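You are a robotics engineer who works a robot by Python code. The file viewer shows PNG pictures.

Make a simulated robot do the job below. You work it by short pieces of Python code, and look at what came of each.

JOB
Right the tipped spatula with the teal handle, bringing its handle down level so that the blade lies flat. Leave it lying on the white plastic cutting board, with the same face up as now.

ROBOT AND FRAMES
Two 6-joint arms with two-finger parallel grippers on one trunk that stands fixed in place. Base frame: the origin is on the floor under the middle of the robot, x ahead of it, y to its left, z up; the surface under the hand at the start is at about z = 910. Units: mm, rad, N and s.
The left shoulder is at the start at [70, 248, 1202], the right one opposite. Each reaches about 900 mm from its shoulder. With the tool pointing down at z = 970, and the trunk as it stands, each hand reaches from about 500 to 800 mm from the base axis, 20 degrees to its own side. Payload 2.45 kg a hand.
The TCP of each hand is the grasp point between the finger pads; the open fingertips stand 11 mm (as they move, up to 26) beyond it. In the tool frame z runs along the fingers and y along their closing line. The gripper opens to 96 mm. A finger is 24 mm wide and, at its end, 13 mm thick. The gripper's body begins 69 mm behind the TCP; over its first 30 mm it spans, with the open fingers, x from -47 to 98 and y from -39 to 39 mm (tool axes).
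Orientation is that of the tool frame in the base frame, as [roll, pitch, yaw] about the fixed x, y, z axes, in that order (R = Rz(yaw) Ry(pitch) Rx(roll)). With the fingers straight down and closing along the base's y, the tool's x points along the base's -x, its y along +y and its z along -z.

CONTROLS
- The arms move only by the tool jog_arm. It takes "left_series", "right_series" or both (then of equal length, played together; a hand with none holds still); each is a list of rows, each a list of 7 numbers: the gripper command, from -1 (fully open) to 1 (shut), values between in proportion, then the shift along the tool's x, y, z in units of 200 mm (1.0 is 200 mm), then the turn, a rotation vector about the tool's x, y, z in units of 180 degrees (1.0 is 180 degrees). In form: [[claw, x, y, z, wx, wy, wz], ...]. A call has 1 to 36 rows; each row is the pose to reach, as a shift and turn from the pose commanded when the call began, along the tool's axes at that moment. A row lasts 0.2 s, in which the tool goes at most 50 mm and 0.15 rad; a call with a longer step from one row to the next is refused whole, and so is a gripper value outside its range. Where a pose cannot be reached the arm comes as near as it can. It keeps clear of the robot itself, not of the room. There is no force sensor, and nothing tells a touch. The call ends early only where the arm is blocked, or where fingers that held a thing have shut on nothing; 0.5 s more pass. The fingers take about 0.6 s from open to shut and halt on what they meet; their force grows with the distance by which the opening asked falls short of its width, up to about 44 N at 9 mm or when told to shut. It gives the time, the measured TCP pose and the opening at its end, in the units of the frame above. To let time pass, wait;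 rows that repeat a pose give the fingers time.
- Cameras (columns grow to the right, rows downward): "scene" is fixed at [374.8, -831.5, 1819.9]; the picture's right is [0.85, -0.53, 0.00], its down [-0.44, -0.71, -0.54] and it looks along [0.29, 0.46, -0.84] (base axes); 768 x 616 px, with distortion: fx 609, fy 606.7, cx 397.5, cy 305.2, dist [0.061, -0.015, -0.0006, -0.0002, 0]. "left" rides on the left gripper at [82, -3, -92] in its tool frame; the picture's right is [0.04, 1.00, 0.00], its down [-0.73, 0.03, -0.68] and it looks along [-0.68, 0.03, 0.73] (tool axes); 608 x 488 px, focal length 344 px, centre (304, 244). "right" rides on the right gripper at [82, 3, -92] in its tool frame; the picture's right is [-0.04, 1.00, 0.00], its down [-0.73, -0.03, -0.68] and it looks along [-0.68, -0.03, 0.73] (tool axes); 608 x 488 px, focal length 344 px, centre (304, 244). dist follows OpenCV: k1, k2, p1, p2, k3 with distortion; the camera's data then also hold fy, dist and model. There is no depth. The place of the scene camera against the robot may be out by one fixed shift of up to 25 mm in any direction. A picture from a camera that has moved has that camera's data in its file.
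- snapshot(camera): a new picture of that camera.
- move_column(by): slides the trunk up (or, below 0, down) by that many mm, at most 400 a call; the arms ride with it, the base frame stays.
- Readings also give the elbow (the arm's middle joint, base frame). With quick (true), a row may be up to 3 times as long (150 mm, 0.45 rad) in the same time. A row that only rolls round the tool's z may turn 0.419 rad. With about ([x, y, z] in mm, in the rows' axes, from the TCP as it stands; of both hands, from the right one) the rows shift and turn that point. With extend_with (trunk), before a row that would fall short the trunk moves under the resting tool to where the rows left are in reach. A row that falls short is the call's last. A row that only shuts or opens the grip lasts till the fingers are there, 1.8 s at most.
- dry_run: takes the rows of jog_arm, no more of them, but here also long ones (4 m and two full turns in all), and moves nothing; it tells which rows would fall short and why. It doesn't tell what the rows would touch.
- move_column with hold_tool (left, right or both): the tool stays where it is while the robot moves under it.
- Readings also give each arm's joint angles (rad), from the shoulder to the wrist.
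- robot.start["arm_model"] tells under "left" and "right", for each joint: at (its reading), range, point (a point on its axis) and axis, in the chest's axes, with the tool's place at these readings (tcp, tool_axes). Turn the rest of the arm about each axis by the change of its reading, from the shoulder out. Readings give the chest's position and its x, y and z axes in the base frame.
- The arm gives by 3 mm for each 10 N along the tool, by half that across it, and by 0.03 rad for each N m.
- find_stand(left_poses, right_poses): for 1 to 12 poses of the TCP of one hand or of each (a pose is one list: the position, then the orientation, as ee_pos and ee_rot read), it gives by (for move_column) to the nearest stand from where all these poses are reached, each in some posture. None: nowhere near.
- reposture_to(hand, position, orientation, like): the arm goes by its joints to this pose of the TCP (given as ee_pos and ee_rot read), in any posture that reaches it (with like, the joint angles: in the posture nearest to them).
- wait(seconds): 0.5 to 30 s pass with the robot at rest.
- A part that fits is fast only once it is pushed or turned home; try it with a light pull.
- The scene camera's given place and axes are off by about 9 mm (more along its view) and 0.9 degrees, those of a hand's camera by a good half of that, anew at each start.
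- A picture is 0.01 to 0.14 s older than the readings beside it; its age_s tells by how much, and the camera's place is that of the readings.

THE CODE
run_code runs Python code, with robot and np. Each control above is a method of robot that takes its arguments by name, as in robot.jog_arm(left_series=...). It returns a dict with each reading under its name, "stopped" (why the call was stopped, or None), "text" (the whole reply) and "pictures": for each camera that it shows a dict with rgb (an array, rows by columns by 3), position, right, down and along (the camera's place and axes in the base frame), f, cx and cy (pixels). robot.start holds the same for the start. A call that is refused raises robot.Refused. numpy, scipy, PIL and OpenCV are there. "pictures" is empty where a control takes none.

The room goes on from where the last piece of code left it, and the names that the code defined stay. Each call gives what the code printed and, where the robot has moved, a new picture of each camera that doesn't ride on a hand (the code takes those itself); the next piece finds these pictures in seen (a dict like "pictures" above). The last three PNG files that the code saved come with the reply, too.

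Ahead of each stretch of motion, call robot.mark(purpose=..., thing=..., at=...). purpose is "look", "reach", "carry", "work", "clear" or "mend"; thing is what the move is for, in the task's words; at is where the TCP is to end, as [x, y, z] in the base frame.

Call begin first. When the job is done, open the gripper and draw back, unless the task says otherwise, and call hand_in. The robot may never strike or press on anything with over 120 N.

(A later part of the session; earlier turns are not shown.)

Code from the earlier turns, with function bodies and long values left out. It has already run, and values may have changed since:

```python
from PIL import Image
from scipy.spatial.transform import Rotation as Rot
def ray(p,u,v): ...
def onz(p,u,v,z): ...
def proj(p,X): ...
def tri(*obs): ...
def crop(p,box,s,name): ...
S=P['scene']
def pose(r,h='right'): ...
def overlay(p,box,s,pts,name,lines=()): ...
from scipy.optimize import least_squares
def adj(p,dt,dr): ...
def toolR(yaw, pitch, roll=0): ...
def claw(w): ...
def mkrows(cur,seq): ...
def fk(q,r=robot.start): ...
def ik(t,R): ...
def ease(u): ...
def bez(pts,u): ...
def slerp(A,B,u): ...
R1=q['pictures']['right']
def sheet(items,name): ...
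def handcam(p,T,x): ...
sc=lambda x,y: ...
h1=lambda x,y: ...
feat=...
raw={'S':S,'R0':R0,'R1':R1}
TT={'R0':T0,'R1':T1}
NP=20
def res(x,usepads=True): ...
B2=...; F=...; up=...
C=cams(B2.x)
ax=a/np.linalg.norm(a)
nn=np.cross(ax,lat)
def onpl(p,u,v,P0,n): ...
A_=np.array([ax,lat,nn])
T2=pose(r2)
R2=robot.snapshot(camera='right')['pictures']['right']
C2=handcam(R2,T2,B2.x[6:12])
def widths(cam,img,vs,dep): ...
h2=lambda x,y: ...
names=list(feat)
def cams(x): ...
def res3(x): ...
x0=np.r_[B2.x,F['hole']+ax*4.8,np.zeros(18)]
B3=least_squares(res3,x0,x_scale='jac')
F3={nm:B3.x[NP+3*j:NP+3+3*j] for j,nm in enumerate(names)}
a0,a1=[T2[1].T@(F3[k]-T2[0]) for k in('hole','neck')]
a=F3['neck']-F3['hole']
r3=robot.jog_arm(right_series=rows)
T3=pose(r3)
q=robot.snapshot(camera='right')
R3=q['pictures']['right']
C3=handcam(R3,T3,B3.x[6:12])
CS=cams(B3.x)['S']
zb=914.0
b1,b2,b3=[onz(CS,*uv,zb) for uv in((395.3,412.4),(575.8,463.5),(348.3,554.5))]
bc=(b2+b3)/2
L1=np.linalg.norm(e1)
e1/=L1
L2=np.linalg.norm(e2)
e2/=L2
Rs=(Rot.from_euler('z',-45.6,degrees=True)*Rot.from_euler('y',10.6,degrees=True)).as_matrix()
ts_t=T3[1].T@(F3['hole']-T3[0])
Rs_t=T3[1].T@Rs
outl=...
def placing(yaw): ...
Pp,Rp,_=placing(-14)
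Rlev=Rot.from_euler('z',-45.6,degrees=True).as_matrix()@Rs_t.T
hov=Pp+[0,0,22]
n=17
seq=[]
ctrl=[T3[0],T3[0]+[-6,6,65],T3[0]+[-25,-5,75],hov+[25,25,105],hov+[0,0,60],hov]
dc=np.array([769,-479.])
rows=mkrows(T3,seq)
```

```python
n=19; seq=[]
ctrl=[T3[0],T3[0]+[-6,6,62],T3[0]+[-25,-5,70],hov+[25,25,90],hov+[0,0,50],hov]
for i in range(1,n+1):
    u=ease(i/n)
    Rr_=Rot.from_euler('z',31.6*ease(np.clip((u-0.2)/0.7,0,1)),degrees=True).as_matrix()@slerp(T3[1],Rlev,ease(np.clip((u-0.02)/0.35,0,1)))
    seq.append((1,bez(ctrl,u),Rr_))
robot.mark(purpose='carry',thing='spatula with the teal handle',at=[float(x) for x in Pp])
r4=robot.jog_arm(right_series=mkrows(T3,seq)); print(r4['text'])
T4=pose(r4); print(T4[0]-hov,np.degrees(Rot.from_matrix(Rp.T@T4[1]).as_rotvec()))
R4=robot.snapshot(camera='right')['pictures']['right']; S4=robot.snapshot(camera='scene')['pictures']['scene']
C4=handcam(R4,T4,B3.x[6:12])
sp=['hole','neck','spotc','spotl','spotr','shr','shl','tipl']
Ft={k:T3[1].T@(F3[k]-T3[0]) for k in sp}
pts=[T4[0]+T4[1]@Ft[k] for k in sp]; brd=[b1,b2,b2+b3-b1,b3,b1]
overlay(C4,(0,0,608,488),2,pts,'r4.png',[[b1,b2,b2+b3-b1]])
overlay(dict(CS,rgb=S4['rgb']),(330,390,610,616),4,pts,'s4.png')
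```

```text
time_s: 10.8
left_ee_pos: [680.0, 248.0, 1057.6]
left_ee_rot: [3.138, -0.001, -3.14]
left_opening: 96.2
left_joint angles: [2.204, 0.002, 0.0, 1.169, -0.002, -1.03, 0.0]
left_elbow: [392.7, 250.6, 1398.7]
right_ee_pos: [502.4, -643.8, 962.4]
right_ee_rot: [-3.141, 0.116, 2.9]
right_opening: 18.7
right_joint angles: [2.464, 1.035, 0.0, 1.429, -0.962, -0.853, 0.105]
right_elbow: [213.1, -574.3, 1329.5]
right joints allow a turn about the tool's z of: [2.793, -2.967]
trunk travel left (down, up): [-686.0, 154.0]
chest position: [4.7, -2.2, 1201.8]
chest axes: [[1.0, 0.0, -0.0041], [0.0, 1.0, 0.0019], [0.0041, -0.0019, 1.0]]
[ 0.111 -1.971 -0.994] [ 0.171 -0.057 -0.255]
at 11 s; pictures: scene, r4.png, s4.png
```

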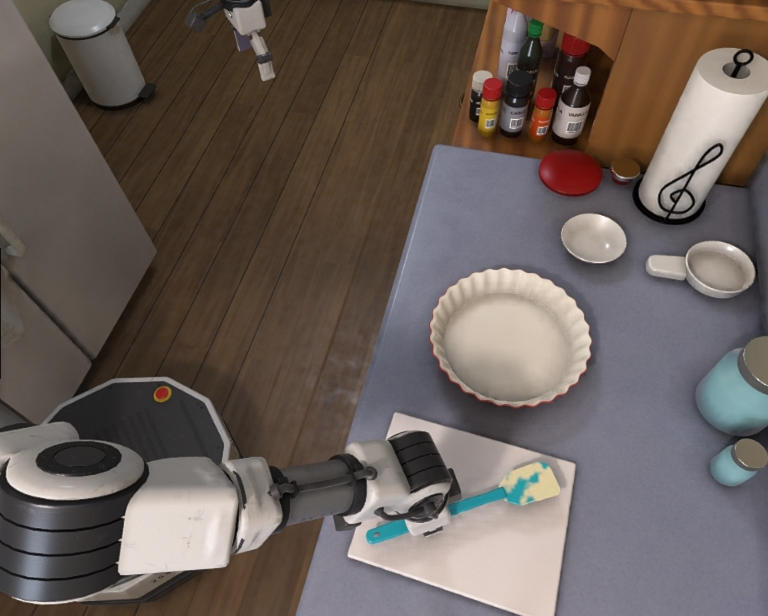

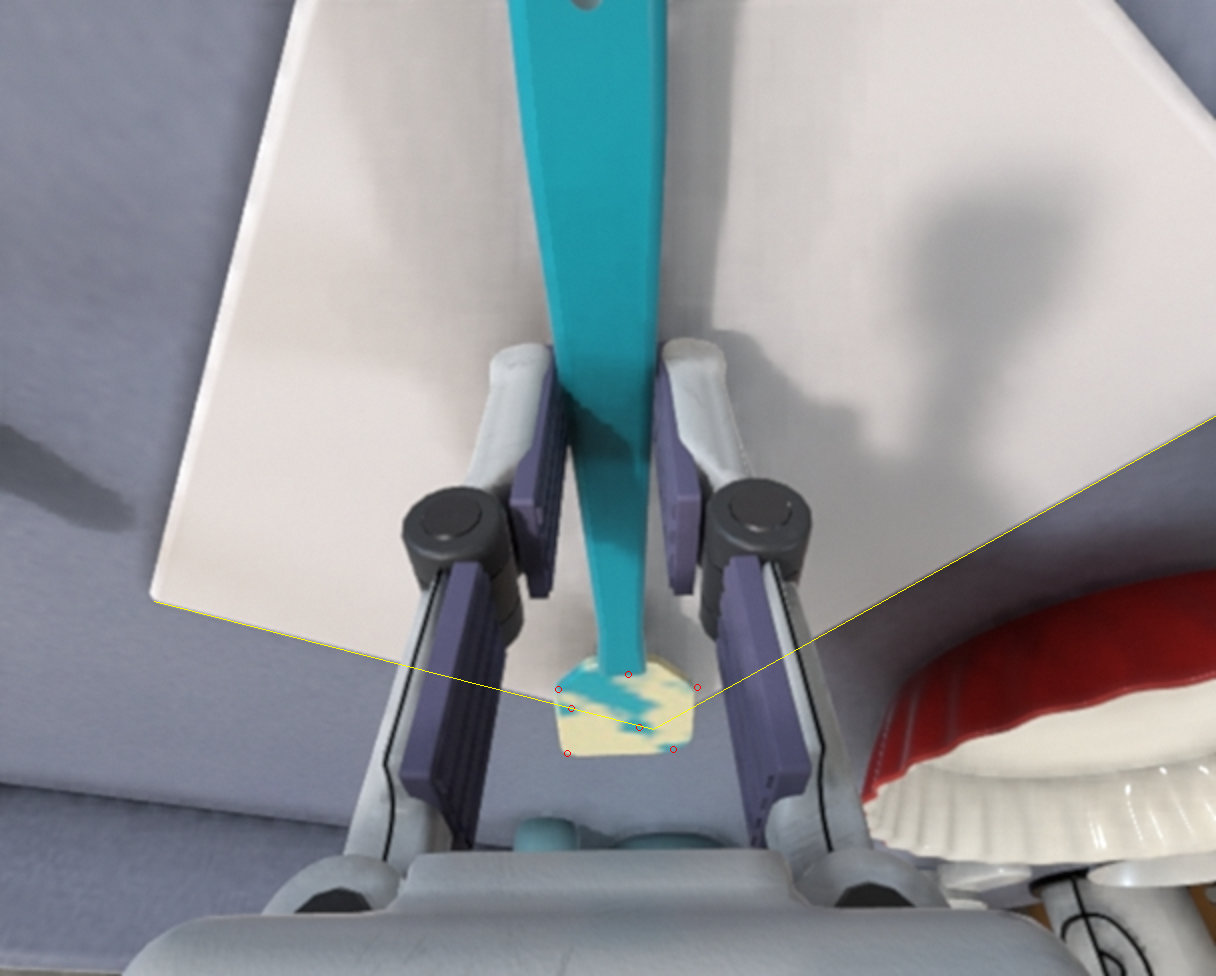

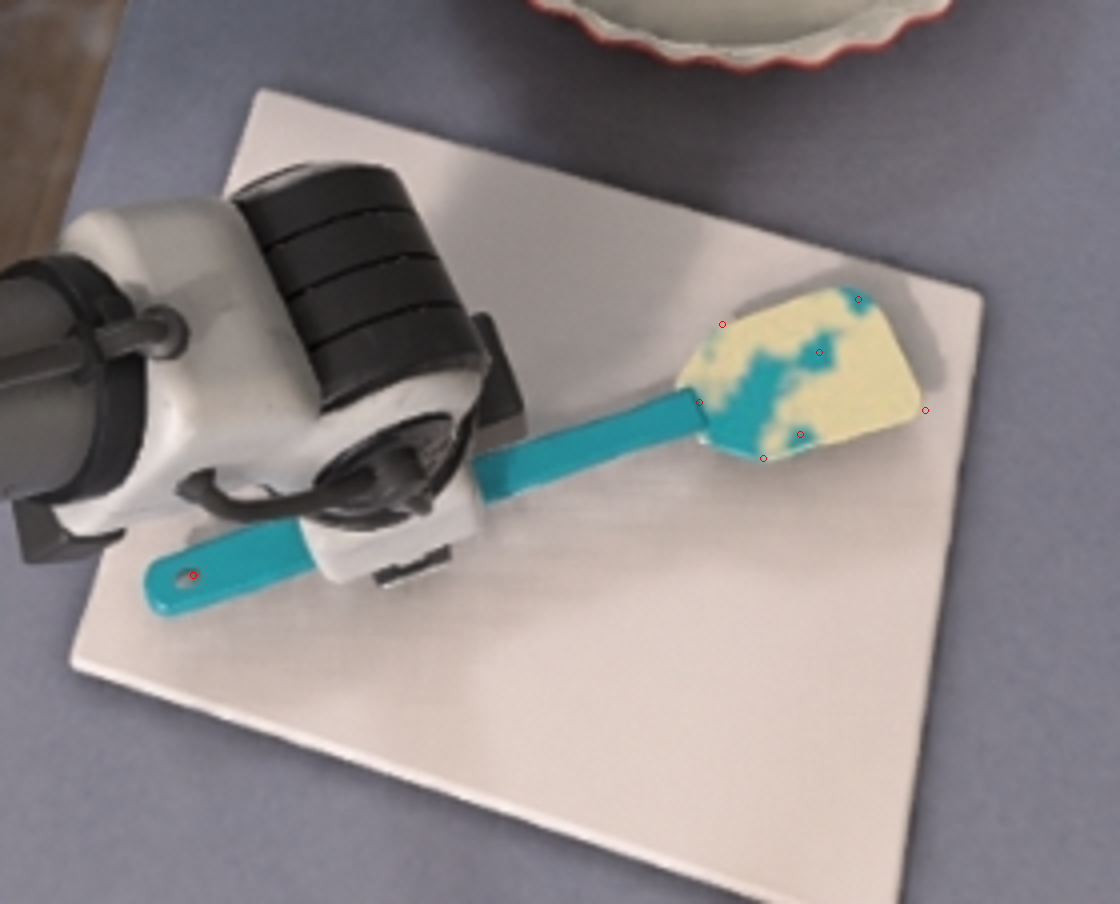

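```python
from scipy.ndimage import map_coordinates
def edgepts(img,p0,p1,n=15,w=4):
    g=(img['rgb'].astype(float).mean(2)); p0=np.array(p0,float);p1=np.array(p1,float); t=(p1-p0)/np.linalg.norm(p1-p0); m=np.array([-t[1],t[0]]); out=[]
    ks=np.arange(-w,w+.01,.25)
    for u in np.linspace(.05,.95,n):
        c=p0+u*(p1-p0); xy=c+ks[:,None]*m; v=map_coordinates(g,[xy[:,1]-.5,xy[:,0]-.5],order=1,mode='nearest')
        dv=np.abs(np.gradient(v)); ww=np.clip(dv-0.5*dv.max(),0,None); out.append(c+m*(ks*ww).sum()/ww.sum())
    return out
E4=dict(side3=edgepts(R4,(77,287),(147,2)),far=edgepts(R4,(80,300.5),(200,331.5)),side1=edgepts(R4,(415,314.5),(606,208)),near=edgepts(R4,(559,2),(606,58)))
ES=dict(side3=edgepts(S,(350,557.5),(520,615)),far=edgepts(S,(576,466),(555,612)),side1=edgepts(S,(397,412.5),(573,462.5)),near=edgepts(S,(393.5,415),(348,553)))
for z in(905,908,911,914,917):
    o=[]
    for cam,E in((C4,E4),(CS,ES)):
        m={k:np.mean([onz(cam,*uv,z) for uv in v],0)-bc for k,v in E.items()}
        o.append(np.array([m['far']@e1,m['near']@e1,m['side3']@e2,m['side1']@e2,(m['far']-m['near'])@e1,(m['side3']-m['side1'])@e2]))
    print(z,o[0].round(1),o[1].round(1))
print({k:(T4[0]+T4[1]@Ft[k]).round(1) for k in sp})
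print('tips',[T4[0]+T4[1]@np.array([x,0,26]) for x in(12,-12)])
s4=lambda x,y:(330+x/4,390+y/4)
for k,uvs,uvh in(('neck',s4(700,407),h2(461,887)),('spotc',s4(818,353),h2(492,1018)),('spotl',s4(800,437),h2(319,972)),('spotr',s4(855,298),h2(576,1071))):
    print(k,tri((CS,*uvs),(C4,*uvh)))
```

```text
905 [ 156.9 -140.6  111.1 -121.5  297.4  232.5] [ 140.7 -141.1  110.  -111.6  281.7  221.6]
908 [ 150.6 -140.2  110.5 -116.9  290.8  227.4] [ 140.1 -140.7  110.5 -110.4  280.8  220.9]
911 [ 144.4 -139.8  110.  -112.3  284.3  222.3] [ 139.6 -140.2  111.  -109.2  279.9  220.1]
914 [ 138.2 -139.5  109.4 -107.7  277.7  217.1] [ 139.1 -139.8  111.4 -108.   278.9  219.4]
917 [ 132.  -139.1  108.9 -103.1  271.1  212. ] [ 138.6 -139.4  111.9 -106.8  278.   218.6]
{'hole': array([ 435.2, -626.3,  942.9]), 'neck': array([ 613.7, -669.6,  943.8]), 'spotc': array([ 660.6, -677.6,  942.4]), 'spotl': array([ 636.9, -696.4,  942.6]), 'spotr': array([ 684.2, -669.9,  943. ]), 'shr': array([ 638.7, -651.5,  939.4]), 'shl': array([ 621.6, -696. ,  942. ]), 'tipl': array([ 679.1, -712.2,  942.3])}
tips [array([ 493.745, -641.683,  935.186]), array([ 516.891, -647.387,  937.964])]
neck (array([ 613.537, -671.246,  943.83 ]), [np.float64(0.7801406297058113), np.float64(0.7801406297059027)])
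spotc (array([ 660.16 , -678.266,  942.678]), [np.float64(0.08688877188847918), np.float64(0.08688877188842772)])
spotl (array([ 636.637, -697.591,  942.807]), [np.float64(0.2965619226217554), np.float64(0.29656192262174697)])
spotr (array([ 683.292, -670.185,  943.393]), [np.float64(0.2844716541906804), np.float64(0.28447165419071513)])
at 11 s; pictures: none, as the robot has not moved
```

```python
goal=T4[0]+[-0.5,1.0,-21]
seq=[(1,T4[0]+(goal-T4[0])*u,T4[1]) for u in(0.2,0.52,0.8,0.94,1)]
robot.mark(purpose='carry',thing='spatula with the teal handle',at=[float(x) for x in goal])
r5=robot.jog_arm(right_series=mkrows(T4,seq)); print(r5['text'])
T5=pose(r5); print(T5[0]-goal)
R5=robot.snapshot(camera='right')['pictures']['right']; S5=robot.snapshot(camera='scene')['pictures']['scene']
crop(R5,(0,0,608,488),2,'r5.png'); crop(S5,(330,390,610,616),4,'s5.png')
sheet([(R4,(240,150,380,390),4),(R5,(240,150,380,390),4)],'cmp.png')
```

```text
time_s: 12.1
left_ee_pos: [679.9, 248.1, 1057.6]
left_ee_rot: [3.138, -0.001, -3.14]
left_opening: 96.2
left_joint angles: [2.203, 0.002, 0.0, 1.168, -0.002, -1.031, 0.0]
left_elbow: [392.6, 246.6, 1401.1]
right_ee_pos: [503.7, -643.6, 945.1]
right_ee_rot: [-3.14, 0.117, 2.899]
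right_opening: 18.7
right_joint angles: [2.409, 1.025, 0.0, 1.422, -0.939, -0.801, 0.093]
right_elbow: [223.5, -567.3, 1327.1]
right joints allow a turn about the tool's z of: [2.793, -2.967]
trunk travel left (down, up): [-686.0, 154.0]
chest position: [3.7, -1.2, 1202.1]
chest axes: [[1.0, -0.0001, -0.0035], [0.0001, 1.0, 0.001], [0.0035, -0.001, 1.0]]
[ 1.8 -0.8  3.7]
at 12 s; pictures: scene, r5.png, s5.png, cmp.png
```

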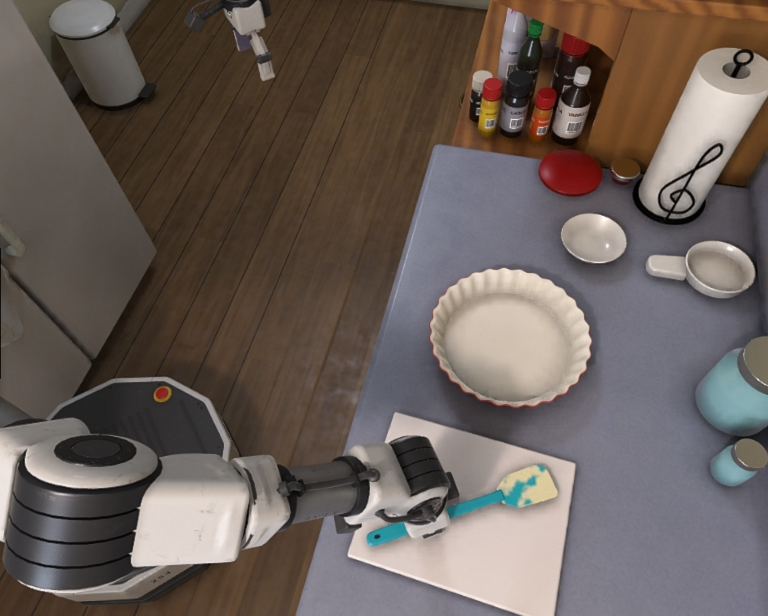

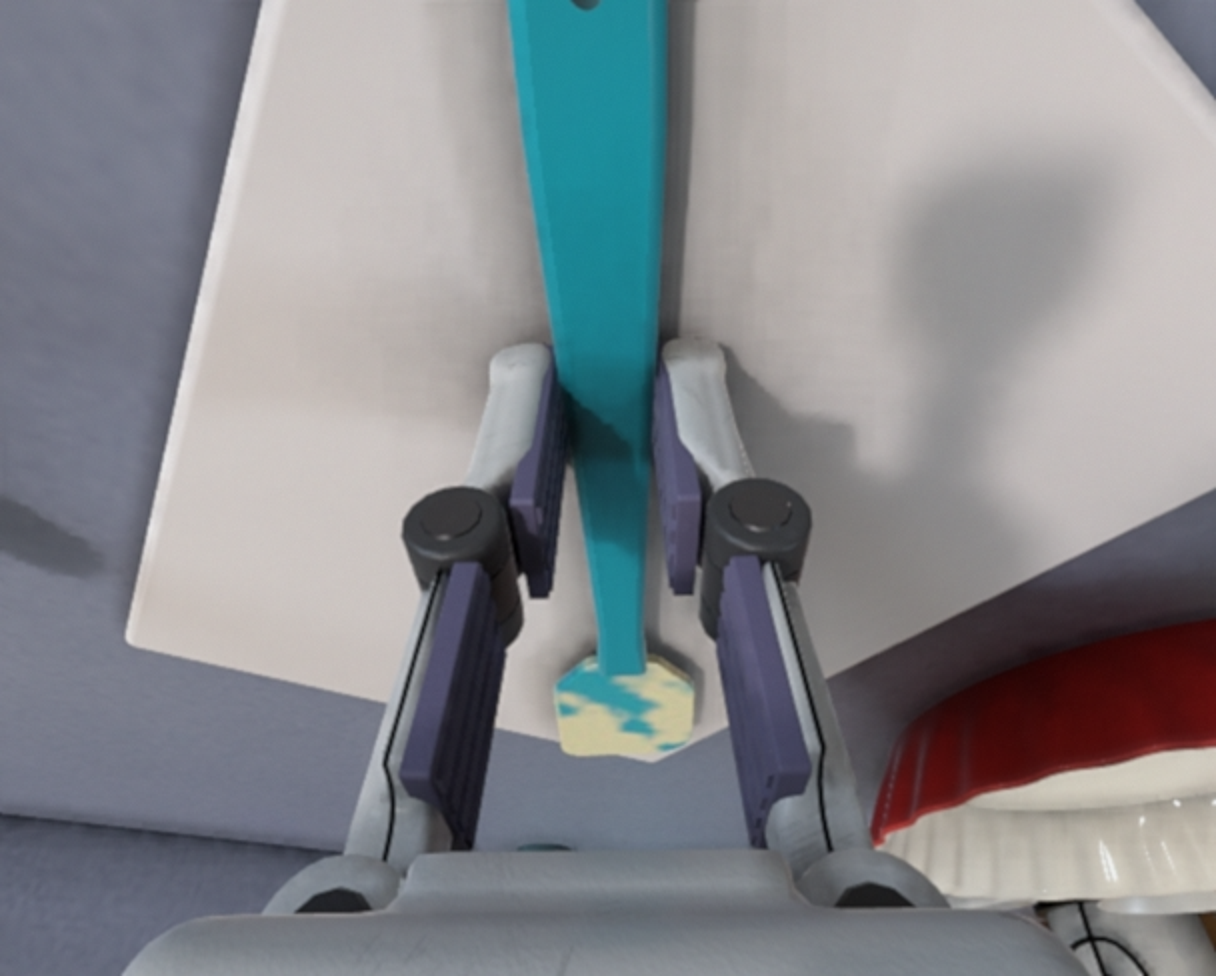

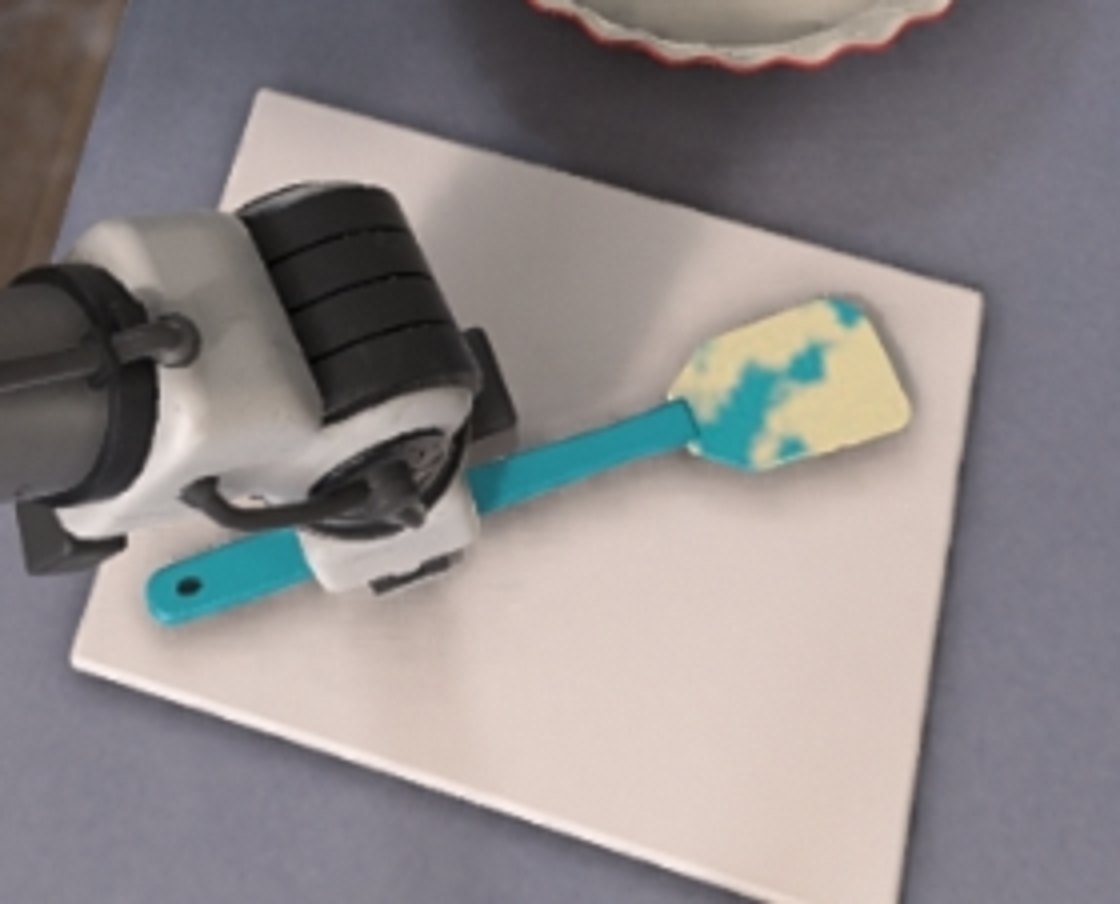

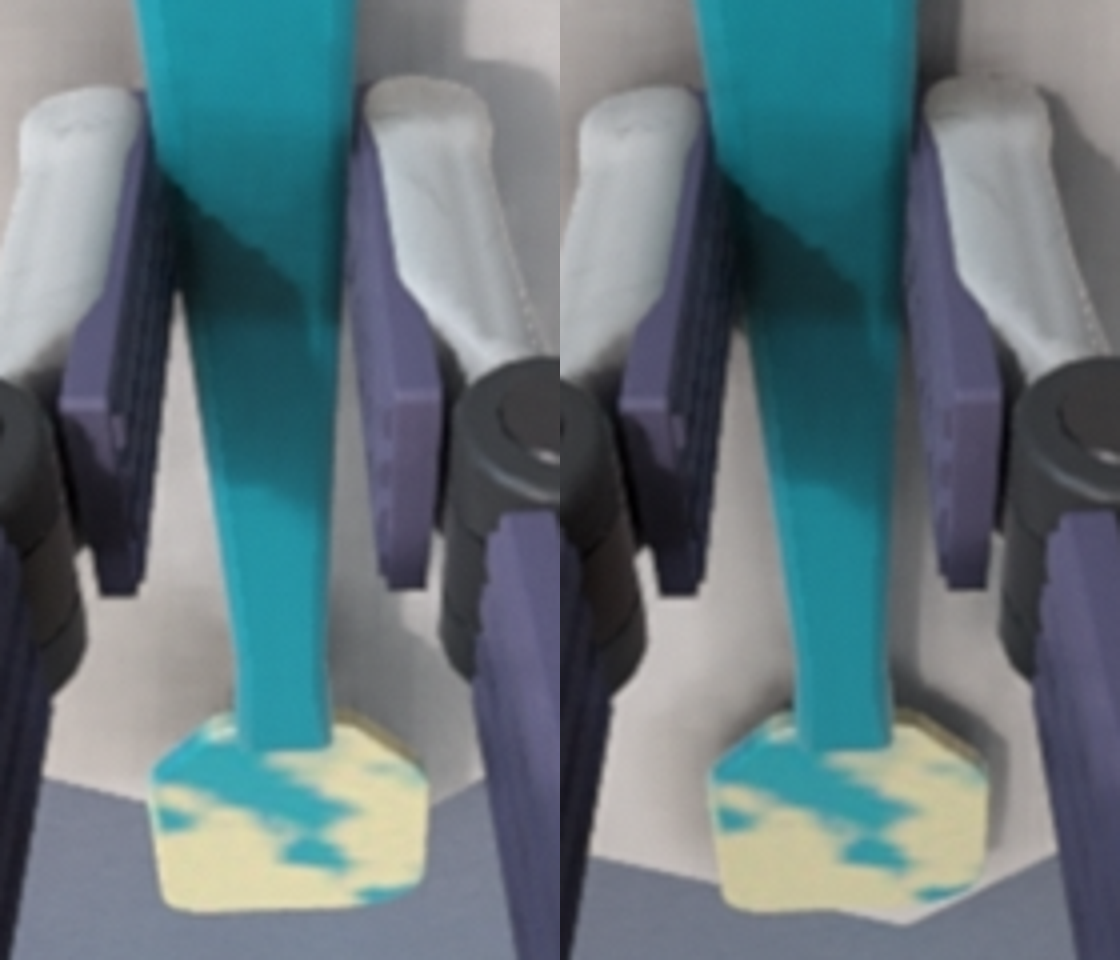

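```python
C5=handcam(R5,T5,B3.x[6:12]); print(R4['position'],R5['position'],T4[0],T5[0])
R5b=robot.snapshot(camera='right')['pictures']['right']; print(R5b['position'])
for img in(R5,R5b):
    Cx=handcam(img,T5,B3.x[6:12])
    E5=dict(side3=edgepts(img,(64,310),(130,2)),far=edgepts(img,(68,324),(186,352)),side1=edgepts(img,(418,338),(606,246)),near=edgepts(img,(569,2),(606,48)))
    for z in(911,914,917):
        m={k:np.mean([onz(Cx,*uv,z) for uv in v],0)-bc for k,v in E5.items()}
        print(z,np.array([m['far']@e1,m['near']@e1,m['side3']@e2,m['side1']@e2,(m['far']-m['near'])@e1,(m['side3']-m['side1'])@e2]).round(1))
for img,cam,T,pa,pb in((R4,C4,T4,(367,40),(358,145)),(R5,C5,T5,(346.5,40),(341,145))):
    o=np.array([Rs_t.T@(T[1].T@(onz(cam,*uv,914)-T[0])-ts_t) for uv in edgepts(img,pa,pb,n=6,w=5)]); print(o.round(1))
print(fk(r4['right_joint angles'],r4)[0],fk(r5['right_joint angles'],r5)[0])
```

```text
[ 414.1 -619.3 1045.4] [ 415.1 -616.9 1028. ] [ 502.4 -643.8  962.4] [ 503.7 -643.6  945.1]
[ 415.1 -616.9 1028. ]
911 [ 146.  -140.2  108.2 -116.5  286.1  224.7]
914 [ 138.7 -139.8  107.5 -111.1  278.5  218.7]
917 [ 131.5 -139.4  106.9 -105.8  270.8  212.6]
911 [ 145.9 -140.2  108.2 -116.5  286.1  224.7]
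914 [ 138.7 -139.8  107.5 -111.1  278.5  218.7]
917 [ 131.4 -139.4  106.9 -105.8  270.8  212.6]
[[ 24.8  21.7 -28.9]
 [ 31.   22.2 -28.9]
 [ 37.6  22.5 -28.9]
 [ 44.9  22.8 -28.9]
 [ 52.6  21.7 -28.9]
 [ 61.2  21.8 -28.9]]
[[ 17.8  15.5 -11.5]
 [ 23.1  15.7 -11.5]
 [ 28.8  15.7 -11.6]
 [ 35.1  15.6 -11.6]
 [ 41.8  15.4 -11.6]
 [ 49.3  15.3 -11.6]]
[ 497.554 -643.304  965.511] [ 497.817 -642.418  948.59 ]
at 12 s; pictures: none, as the robot has not moved
```

```python
goal=T5[0]+[0,0,-3.8]
robot.mark(purpose='carry',thing='spatula with the teal handle',at=[float(x) for x in goal])
r6=robot.jog_arm(right_series=mkrows(T5,[(1,T5[0]+(goal-T5[0])*u,T5[1]) for u in(0.65,1)])); T6=pose(r6); print(r6['stopped'],T6[0],r6['right_opening'])
R6=robot.snapshot(camera='right')['pictures']['right']
assert T6[0][2]<944
up=T6[0]+[-45,30,125]
robot.mark(purpose='clear',thing='spatula with the teal handle',at=[float(x) for x in up])
seq=[(claw(48),T6[0],T6[1])]; n=7
for i in range(1,n+1):
    u=ease(i/n); seq.append((claw(48+48*min(1,i/5)),bez([T6[0],T6[0]+[0,0,75],up],u),T6[1]))
r7=robot.jog_arm(right_series=mkrows(T6,seq)); print(r7['text']); T7=pose(r7)
R7=robot.snapshot(camera='right')['pictures']['right']; S7=robot.snapshot(camera='scene')['pictures']['scene']
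crop(R6,(0,0,608,488),1,'r6.png'); crop(R7,(0,0,608,488),2,'r7.png'); crop(S7,(330,390,610,616),4,'s7.png')
```

```text
None [ 503.7 -643.6  945.1] 18.7
Traceback (most recent call last):
  File "code21", line 6, in <module>
    assert T6[0][2]<944
           ^^^^^^^^^^^^
AssertionError
at 13 s; pictures: scene
```

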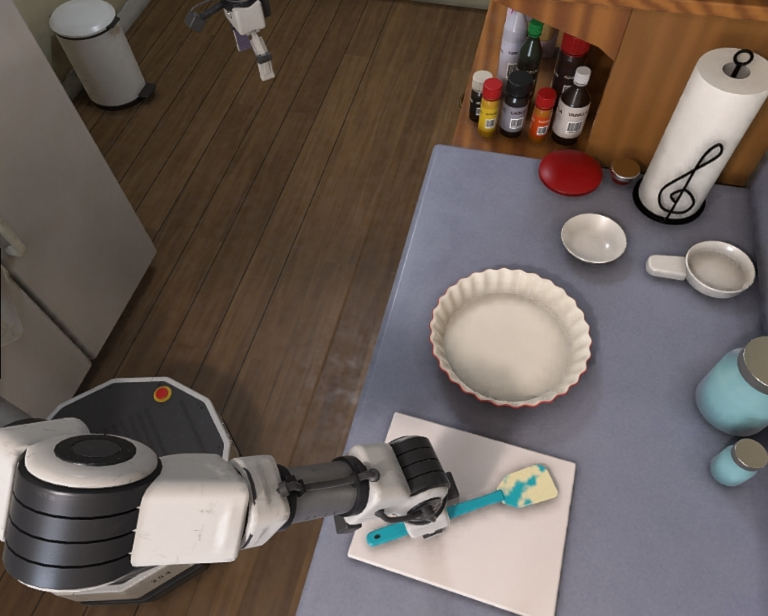

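```python
print(r6['text'])
print(R5['position'],R6['position'])
for img in(R5b,R6):
    Cx=handcam(R5,T5,B3.x[6:12])
    E5=dict(side3=edgepts(img,(64,310),(130,2)),far=edgepts(img,(68,324),(186,352)),side1=edgepts(img,(418,338),(606,246)),near=edgepts(img,(569,2),(606,48)))
    m={k:np.mean([onz(Cx,*uv,914) for uv in v],0)-bc for k,v in E5.items()}
    print(np.array([m['far']@e1,m['near']@e1,m['side3']@e2,m['side1']@e2,(m['far']-m['near'])@e1,(m['side3']-m['side1'])@e2]).round(1))
sheet([(R5,(230,150,390,390),4),(R6,(230,150,390,390),4)],'cmp.png')
```

```text
time_s: 12.6
left_ee_pos: [679.6, 248.3, 1057.9]
left_ee_rot: [3.138, 0.001, -3.14]
left_opening: 96.2
left_joint angles: [2.203, 0.002, 0.0, 1.168, -0.002, -1.031, 0.0]
left_elbow: [392.6, 246.6, 1401.1]
right_ee_pos: [503.7, -643.6, 945.1]
right_ee_rot: [-3.14, 0.118, 2.899]
right_opening: 18.7
right_joint angles: [2.405, 1.023, 0.0, 1.419, -0.935, -0.799, 0.089]
right_elbow: [225.1, -566.3, 1324.5]
right joints allow a turn about the tool's z of: [2.793, -2.967]
trunk travel left (down, up): [-686.0, 154.0]
chest position: [4.3, -0.6, 1202.0]
chest axes: [[1.0, 0.0001, -0.003], [-0.0001, 1.0, 0.0005], [0.003, -0.0005, 1.0]]
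[ 415.1 -616.9 1028. ] [ 415.  -616.9 1027.9]
[ 138.7 -139.8  107.5 -111.1  278.5  218.7]
[ 138.6 -139.8  107.6 -111.1  278.4  218.6]
at 13 s; pictures: cmp.png
```

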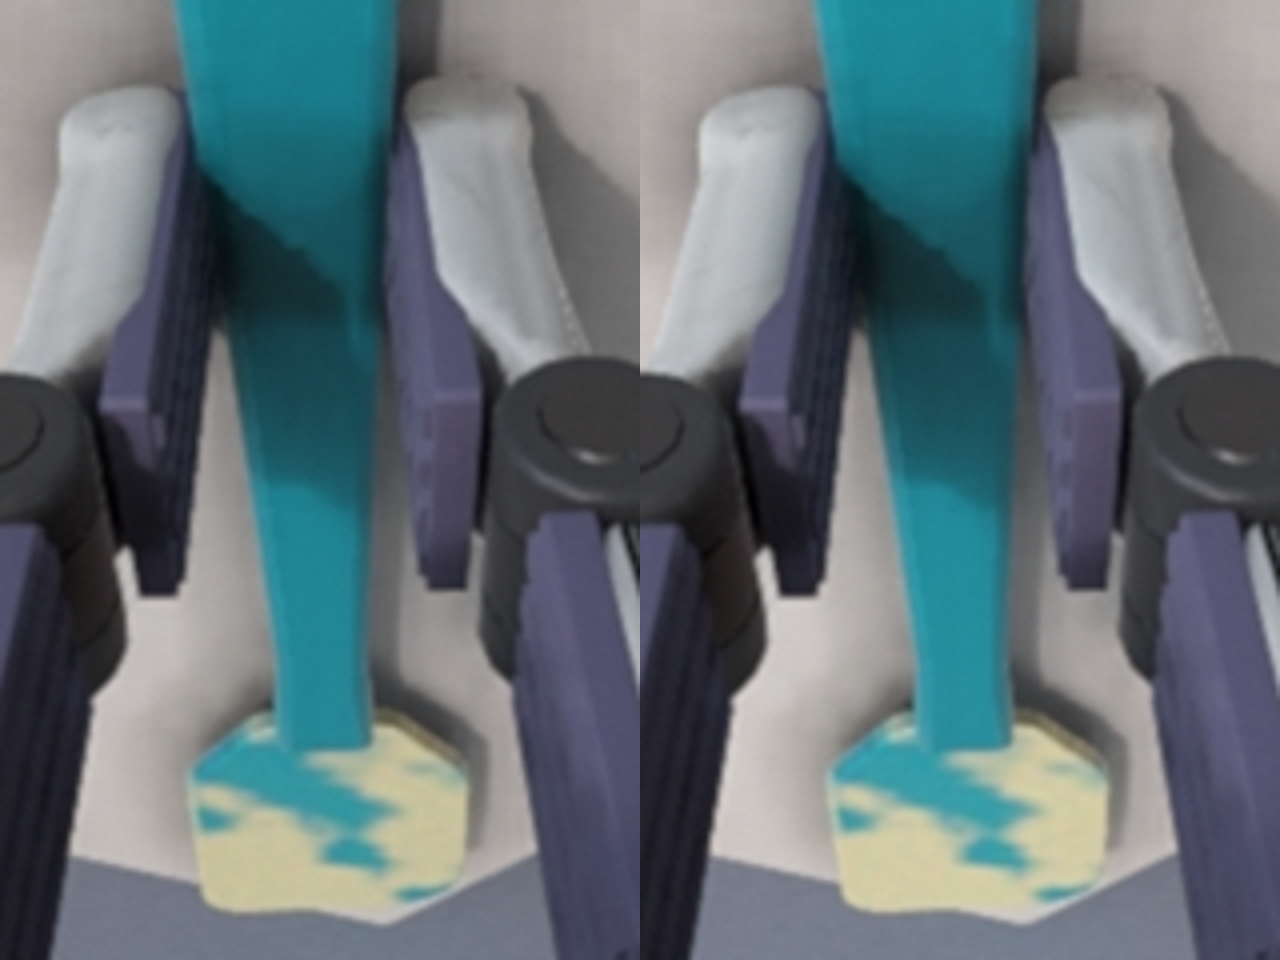

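```python
cmd=(T6[0]+[0,0,-7.5],T6[1])
up=T6[0]+[-45,30,125]
robot.mark(purpose='clear',thing='spatula with the teal handle',at=[float(x) for x in up])
p0=T6[0]+[0,0,0.3]
seq=[(1,p0,T6[1]),(claw(44),p0,T6[1])]; n=7
for i in range(1,n+1):
    u=ease(i/n); seq.append((claw(44+52*min(1,i/5)),bez([p0,p0+[0,0,75],up],u),T6[1]))
r7=robot.jog_arm(right_series=mkrows(cmd,seq)); print(r7['text']); T7=pose(r7)
R7=robot.snapshot(camera='right')['pictures']['right']; S7=robot.snapshot(camera='scene')['pictures']['scene']
crop(R7,(0,0,608,488),2,'r7.png'); crop(S7,(330,390,610,616),4,'s7.png')
```

```text
time_s: 15.2
left_ee_pos: [680.3, 247.4, 1056.9]
left_ee_rot: [3.138, -0.001, -3.14]
left_opening: 96.2
left_joint angles: [2.201, 0.002, 0.0, 1.166, -0.002, -1.031, 0.0]
left_elbow: [391.9, 249.5, 1396.7]
right_ee_pos: [459.0, -611.8, 1071.3]
right_ee_rot: [3.141, 0.118, 2.899]
right_opening: 96.0
right_joint angles: [2.986, 1.215, 0.0, 1.66, -1.271, -1.271, 0.335]
right_elbow: [119.8, -601.9, 1324.6]
right joints allow a turn about the tool's z of: [2.618, -3.316]
trunk travel left (down, up): [-686.0, 154.0]
chest position: [2.9, -2.7, 1201.2]
chest axes: [[1.0, 0.0, -0.0038], [0.0, 1.0, 0.0017], [0.0038, -0.0017, 1.0]]
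at 15 s; pictures: scene, r7.png, s7.png
```

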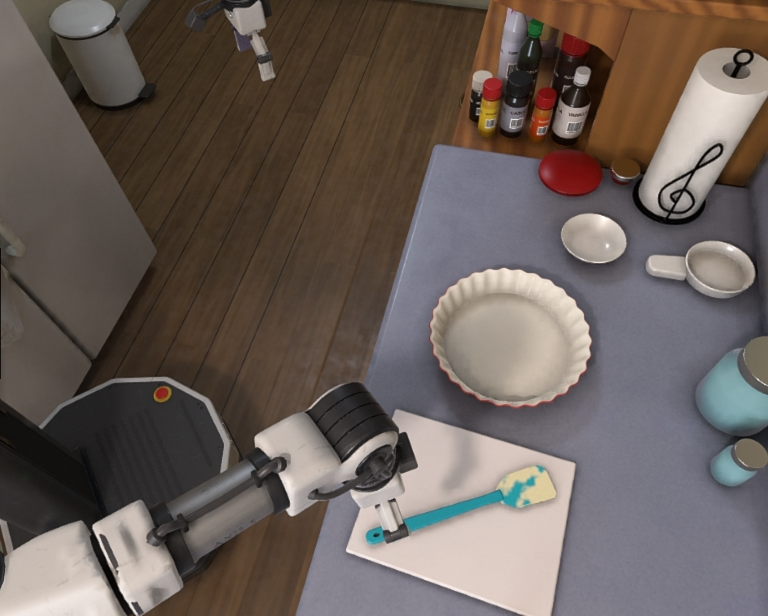

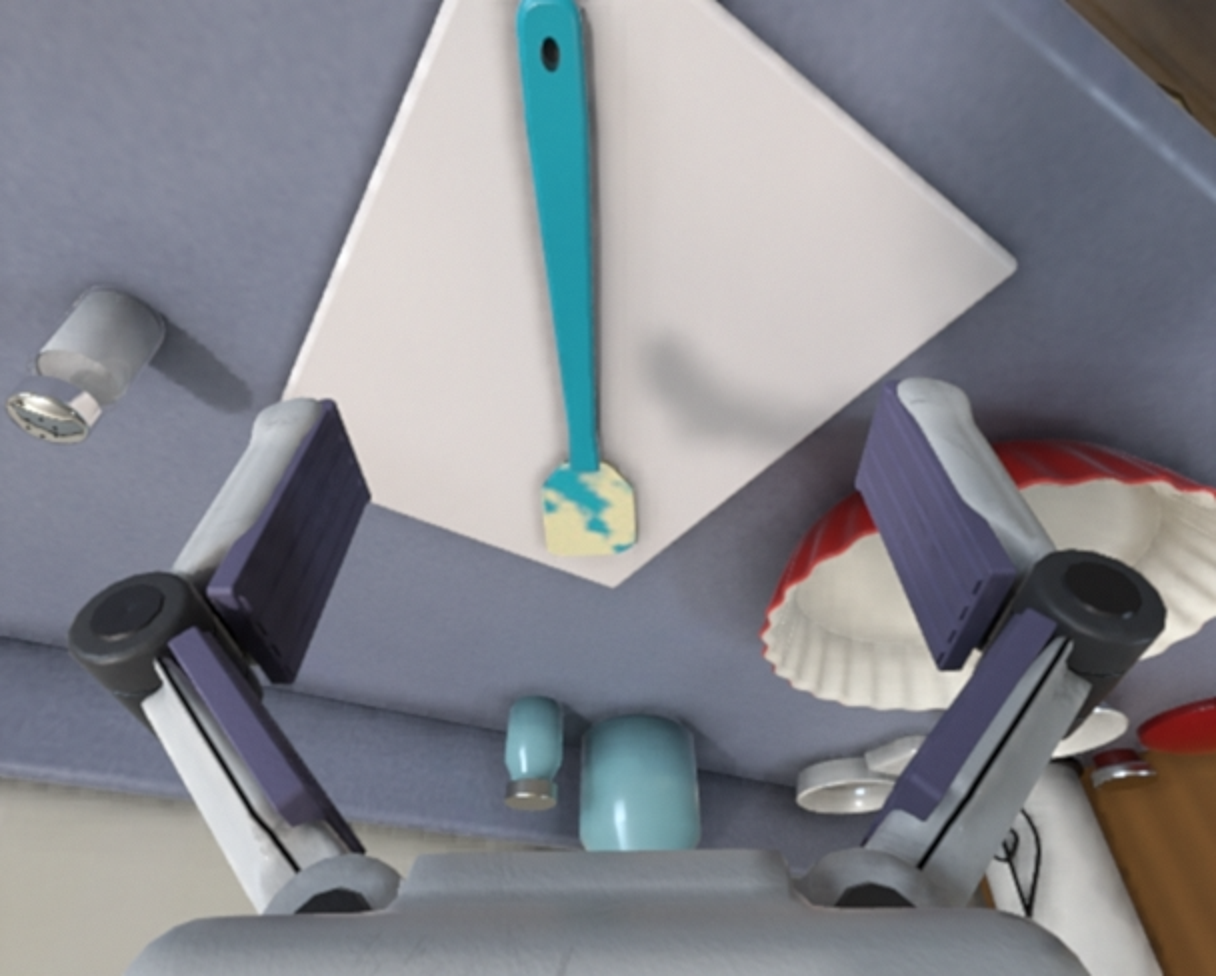

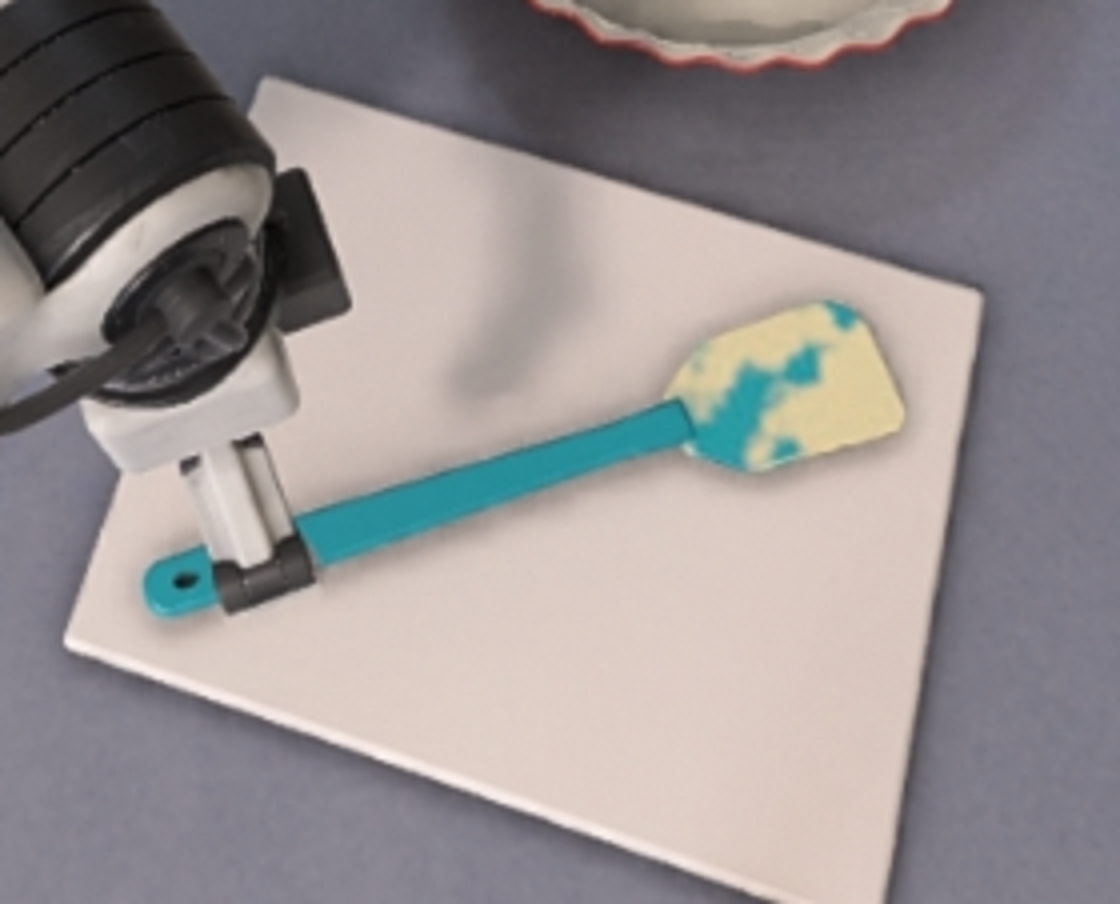

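```python
C7=handcam(R7,T7,B3.x[6:12]); W={}
for k,a,b in(('hole',s4(186,581),(275,27)),('neck',s4(686,420),(292.5,235.5)),('spotl',s4(787,448),(275,254)),('spotr',s4(840,314),(310.5,274))):
    W[k],e=tri((CS,*a),(C7,*b)); print(k,W[k],e)
a=W['neck']-W['hole']; print('tilt',np.degrees(np.arcsin(a[2]/np.linalg.norm(a))))
for uv,b in((s4(266,77),b1),(s4(983,294),b2),(s4(65,641),b3)): print(np.linalg.norm(onz(CS,*uv,914)-b))
Image.fromarray(np.clip(3*np.abs(S7['rgb'].astype(int)-S['rgb']),0,255).astype('uint8')).save('diff.png')
```

```text
hole [ 434.048 -623.119  922.013] [np.float64(0.12287022652303413), np.float64(0.12287022652292155)]
neck [ 613.249 -668.988  919.98 ] [np.float64(0.3663308246931074), np.float64(0.3663308246932109)]
spotl [ 637.431 -695.639  919.441] [np.float64(0.13898276886811536), np.float64(0.13898276886843583)]
spotr [ 683.412 -668.45   919.675] [np.float64(0.5915166293249281), np.float64(0.5915166293249596)]
tilt -0.6296812481708727
5.56136949511704
0.07256888305812019
6.222410209780236
at 15 s; pictures: diff.png
```

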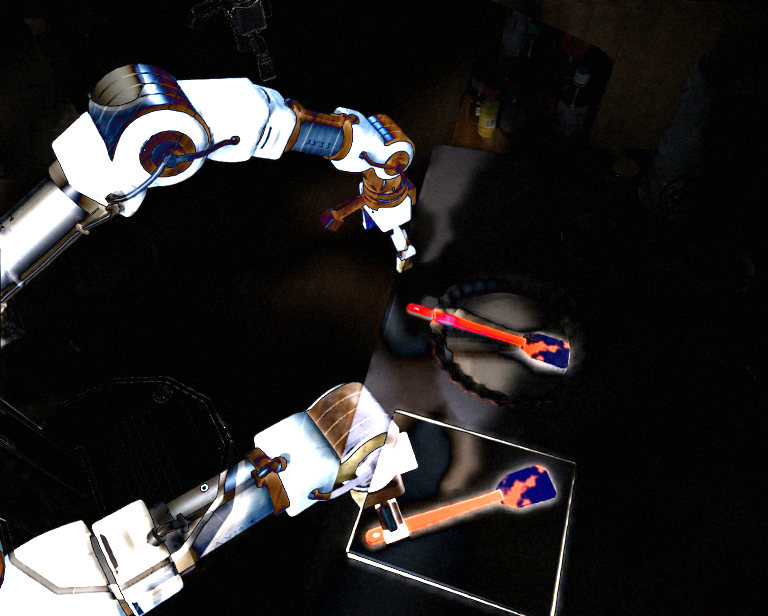

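Request:
hand_in()

```text
Handed in.
```

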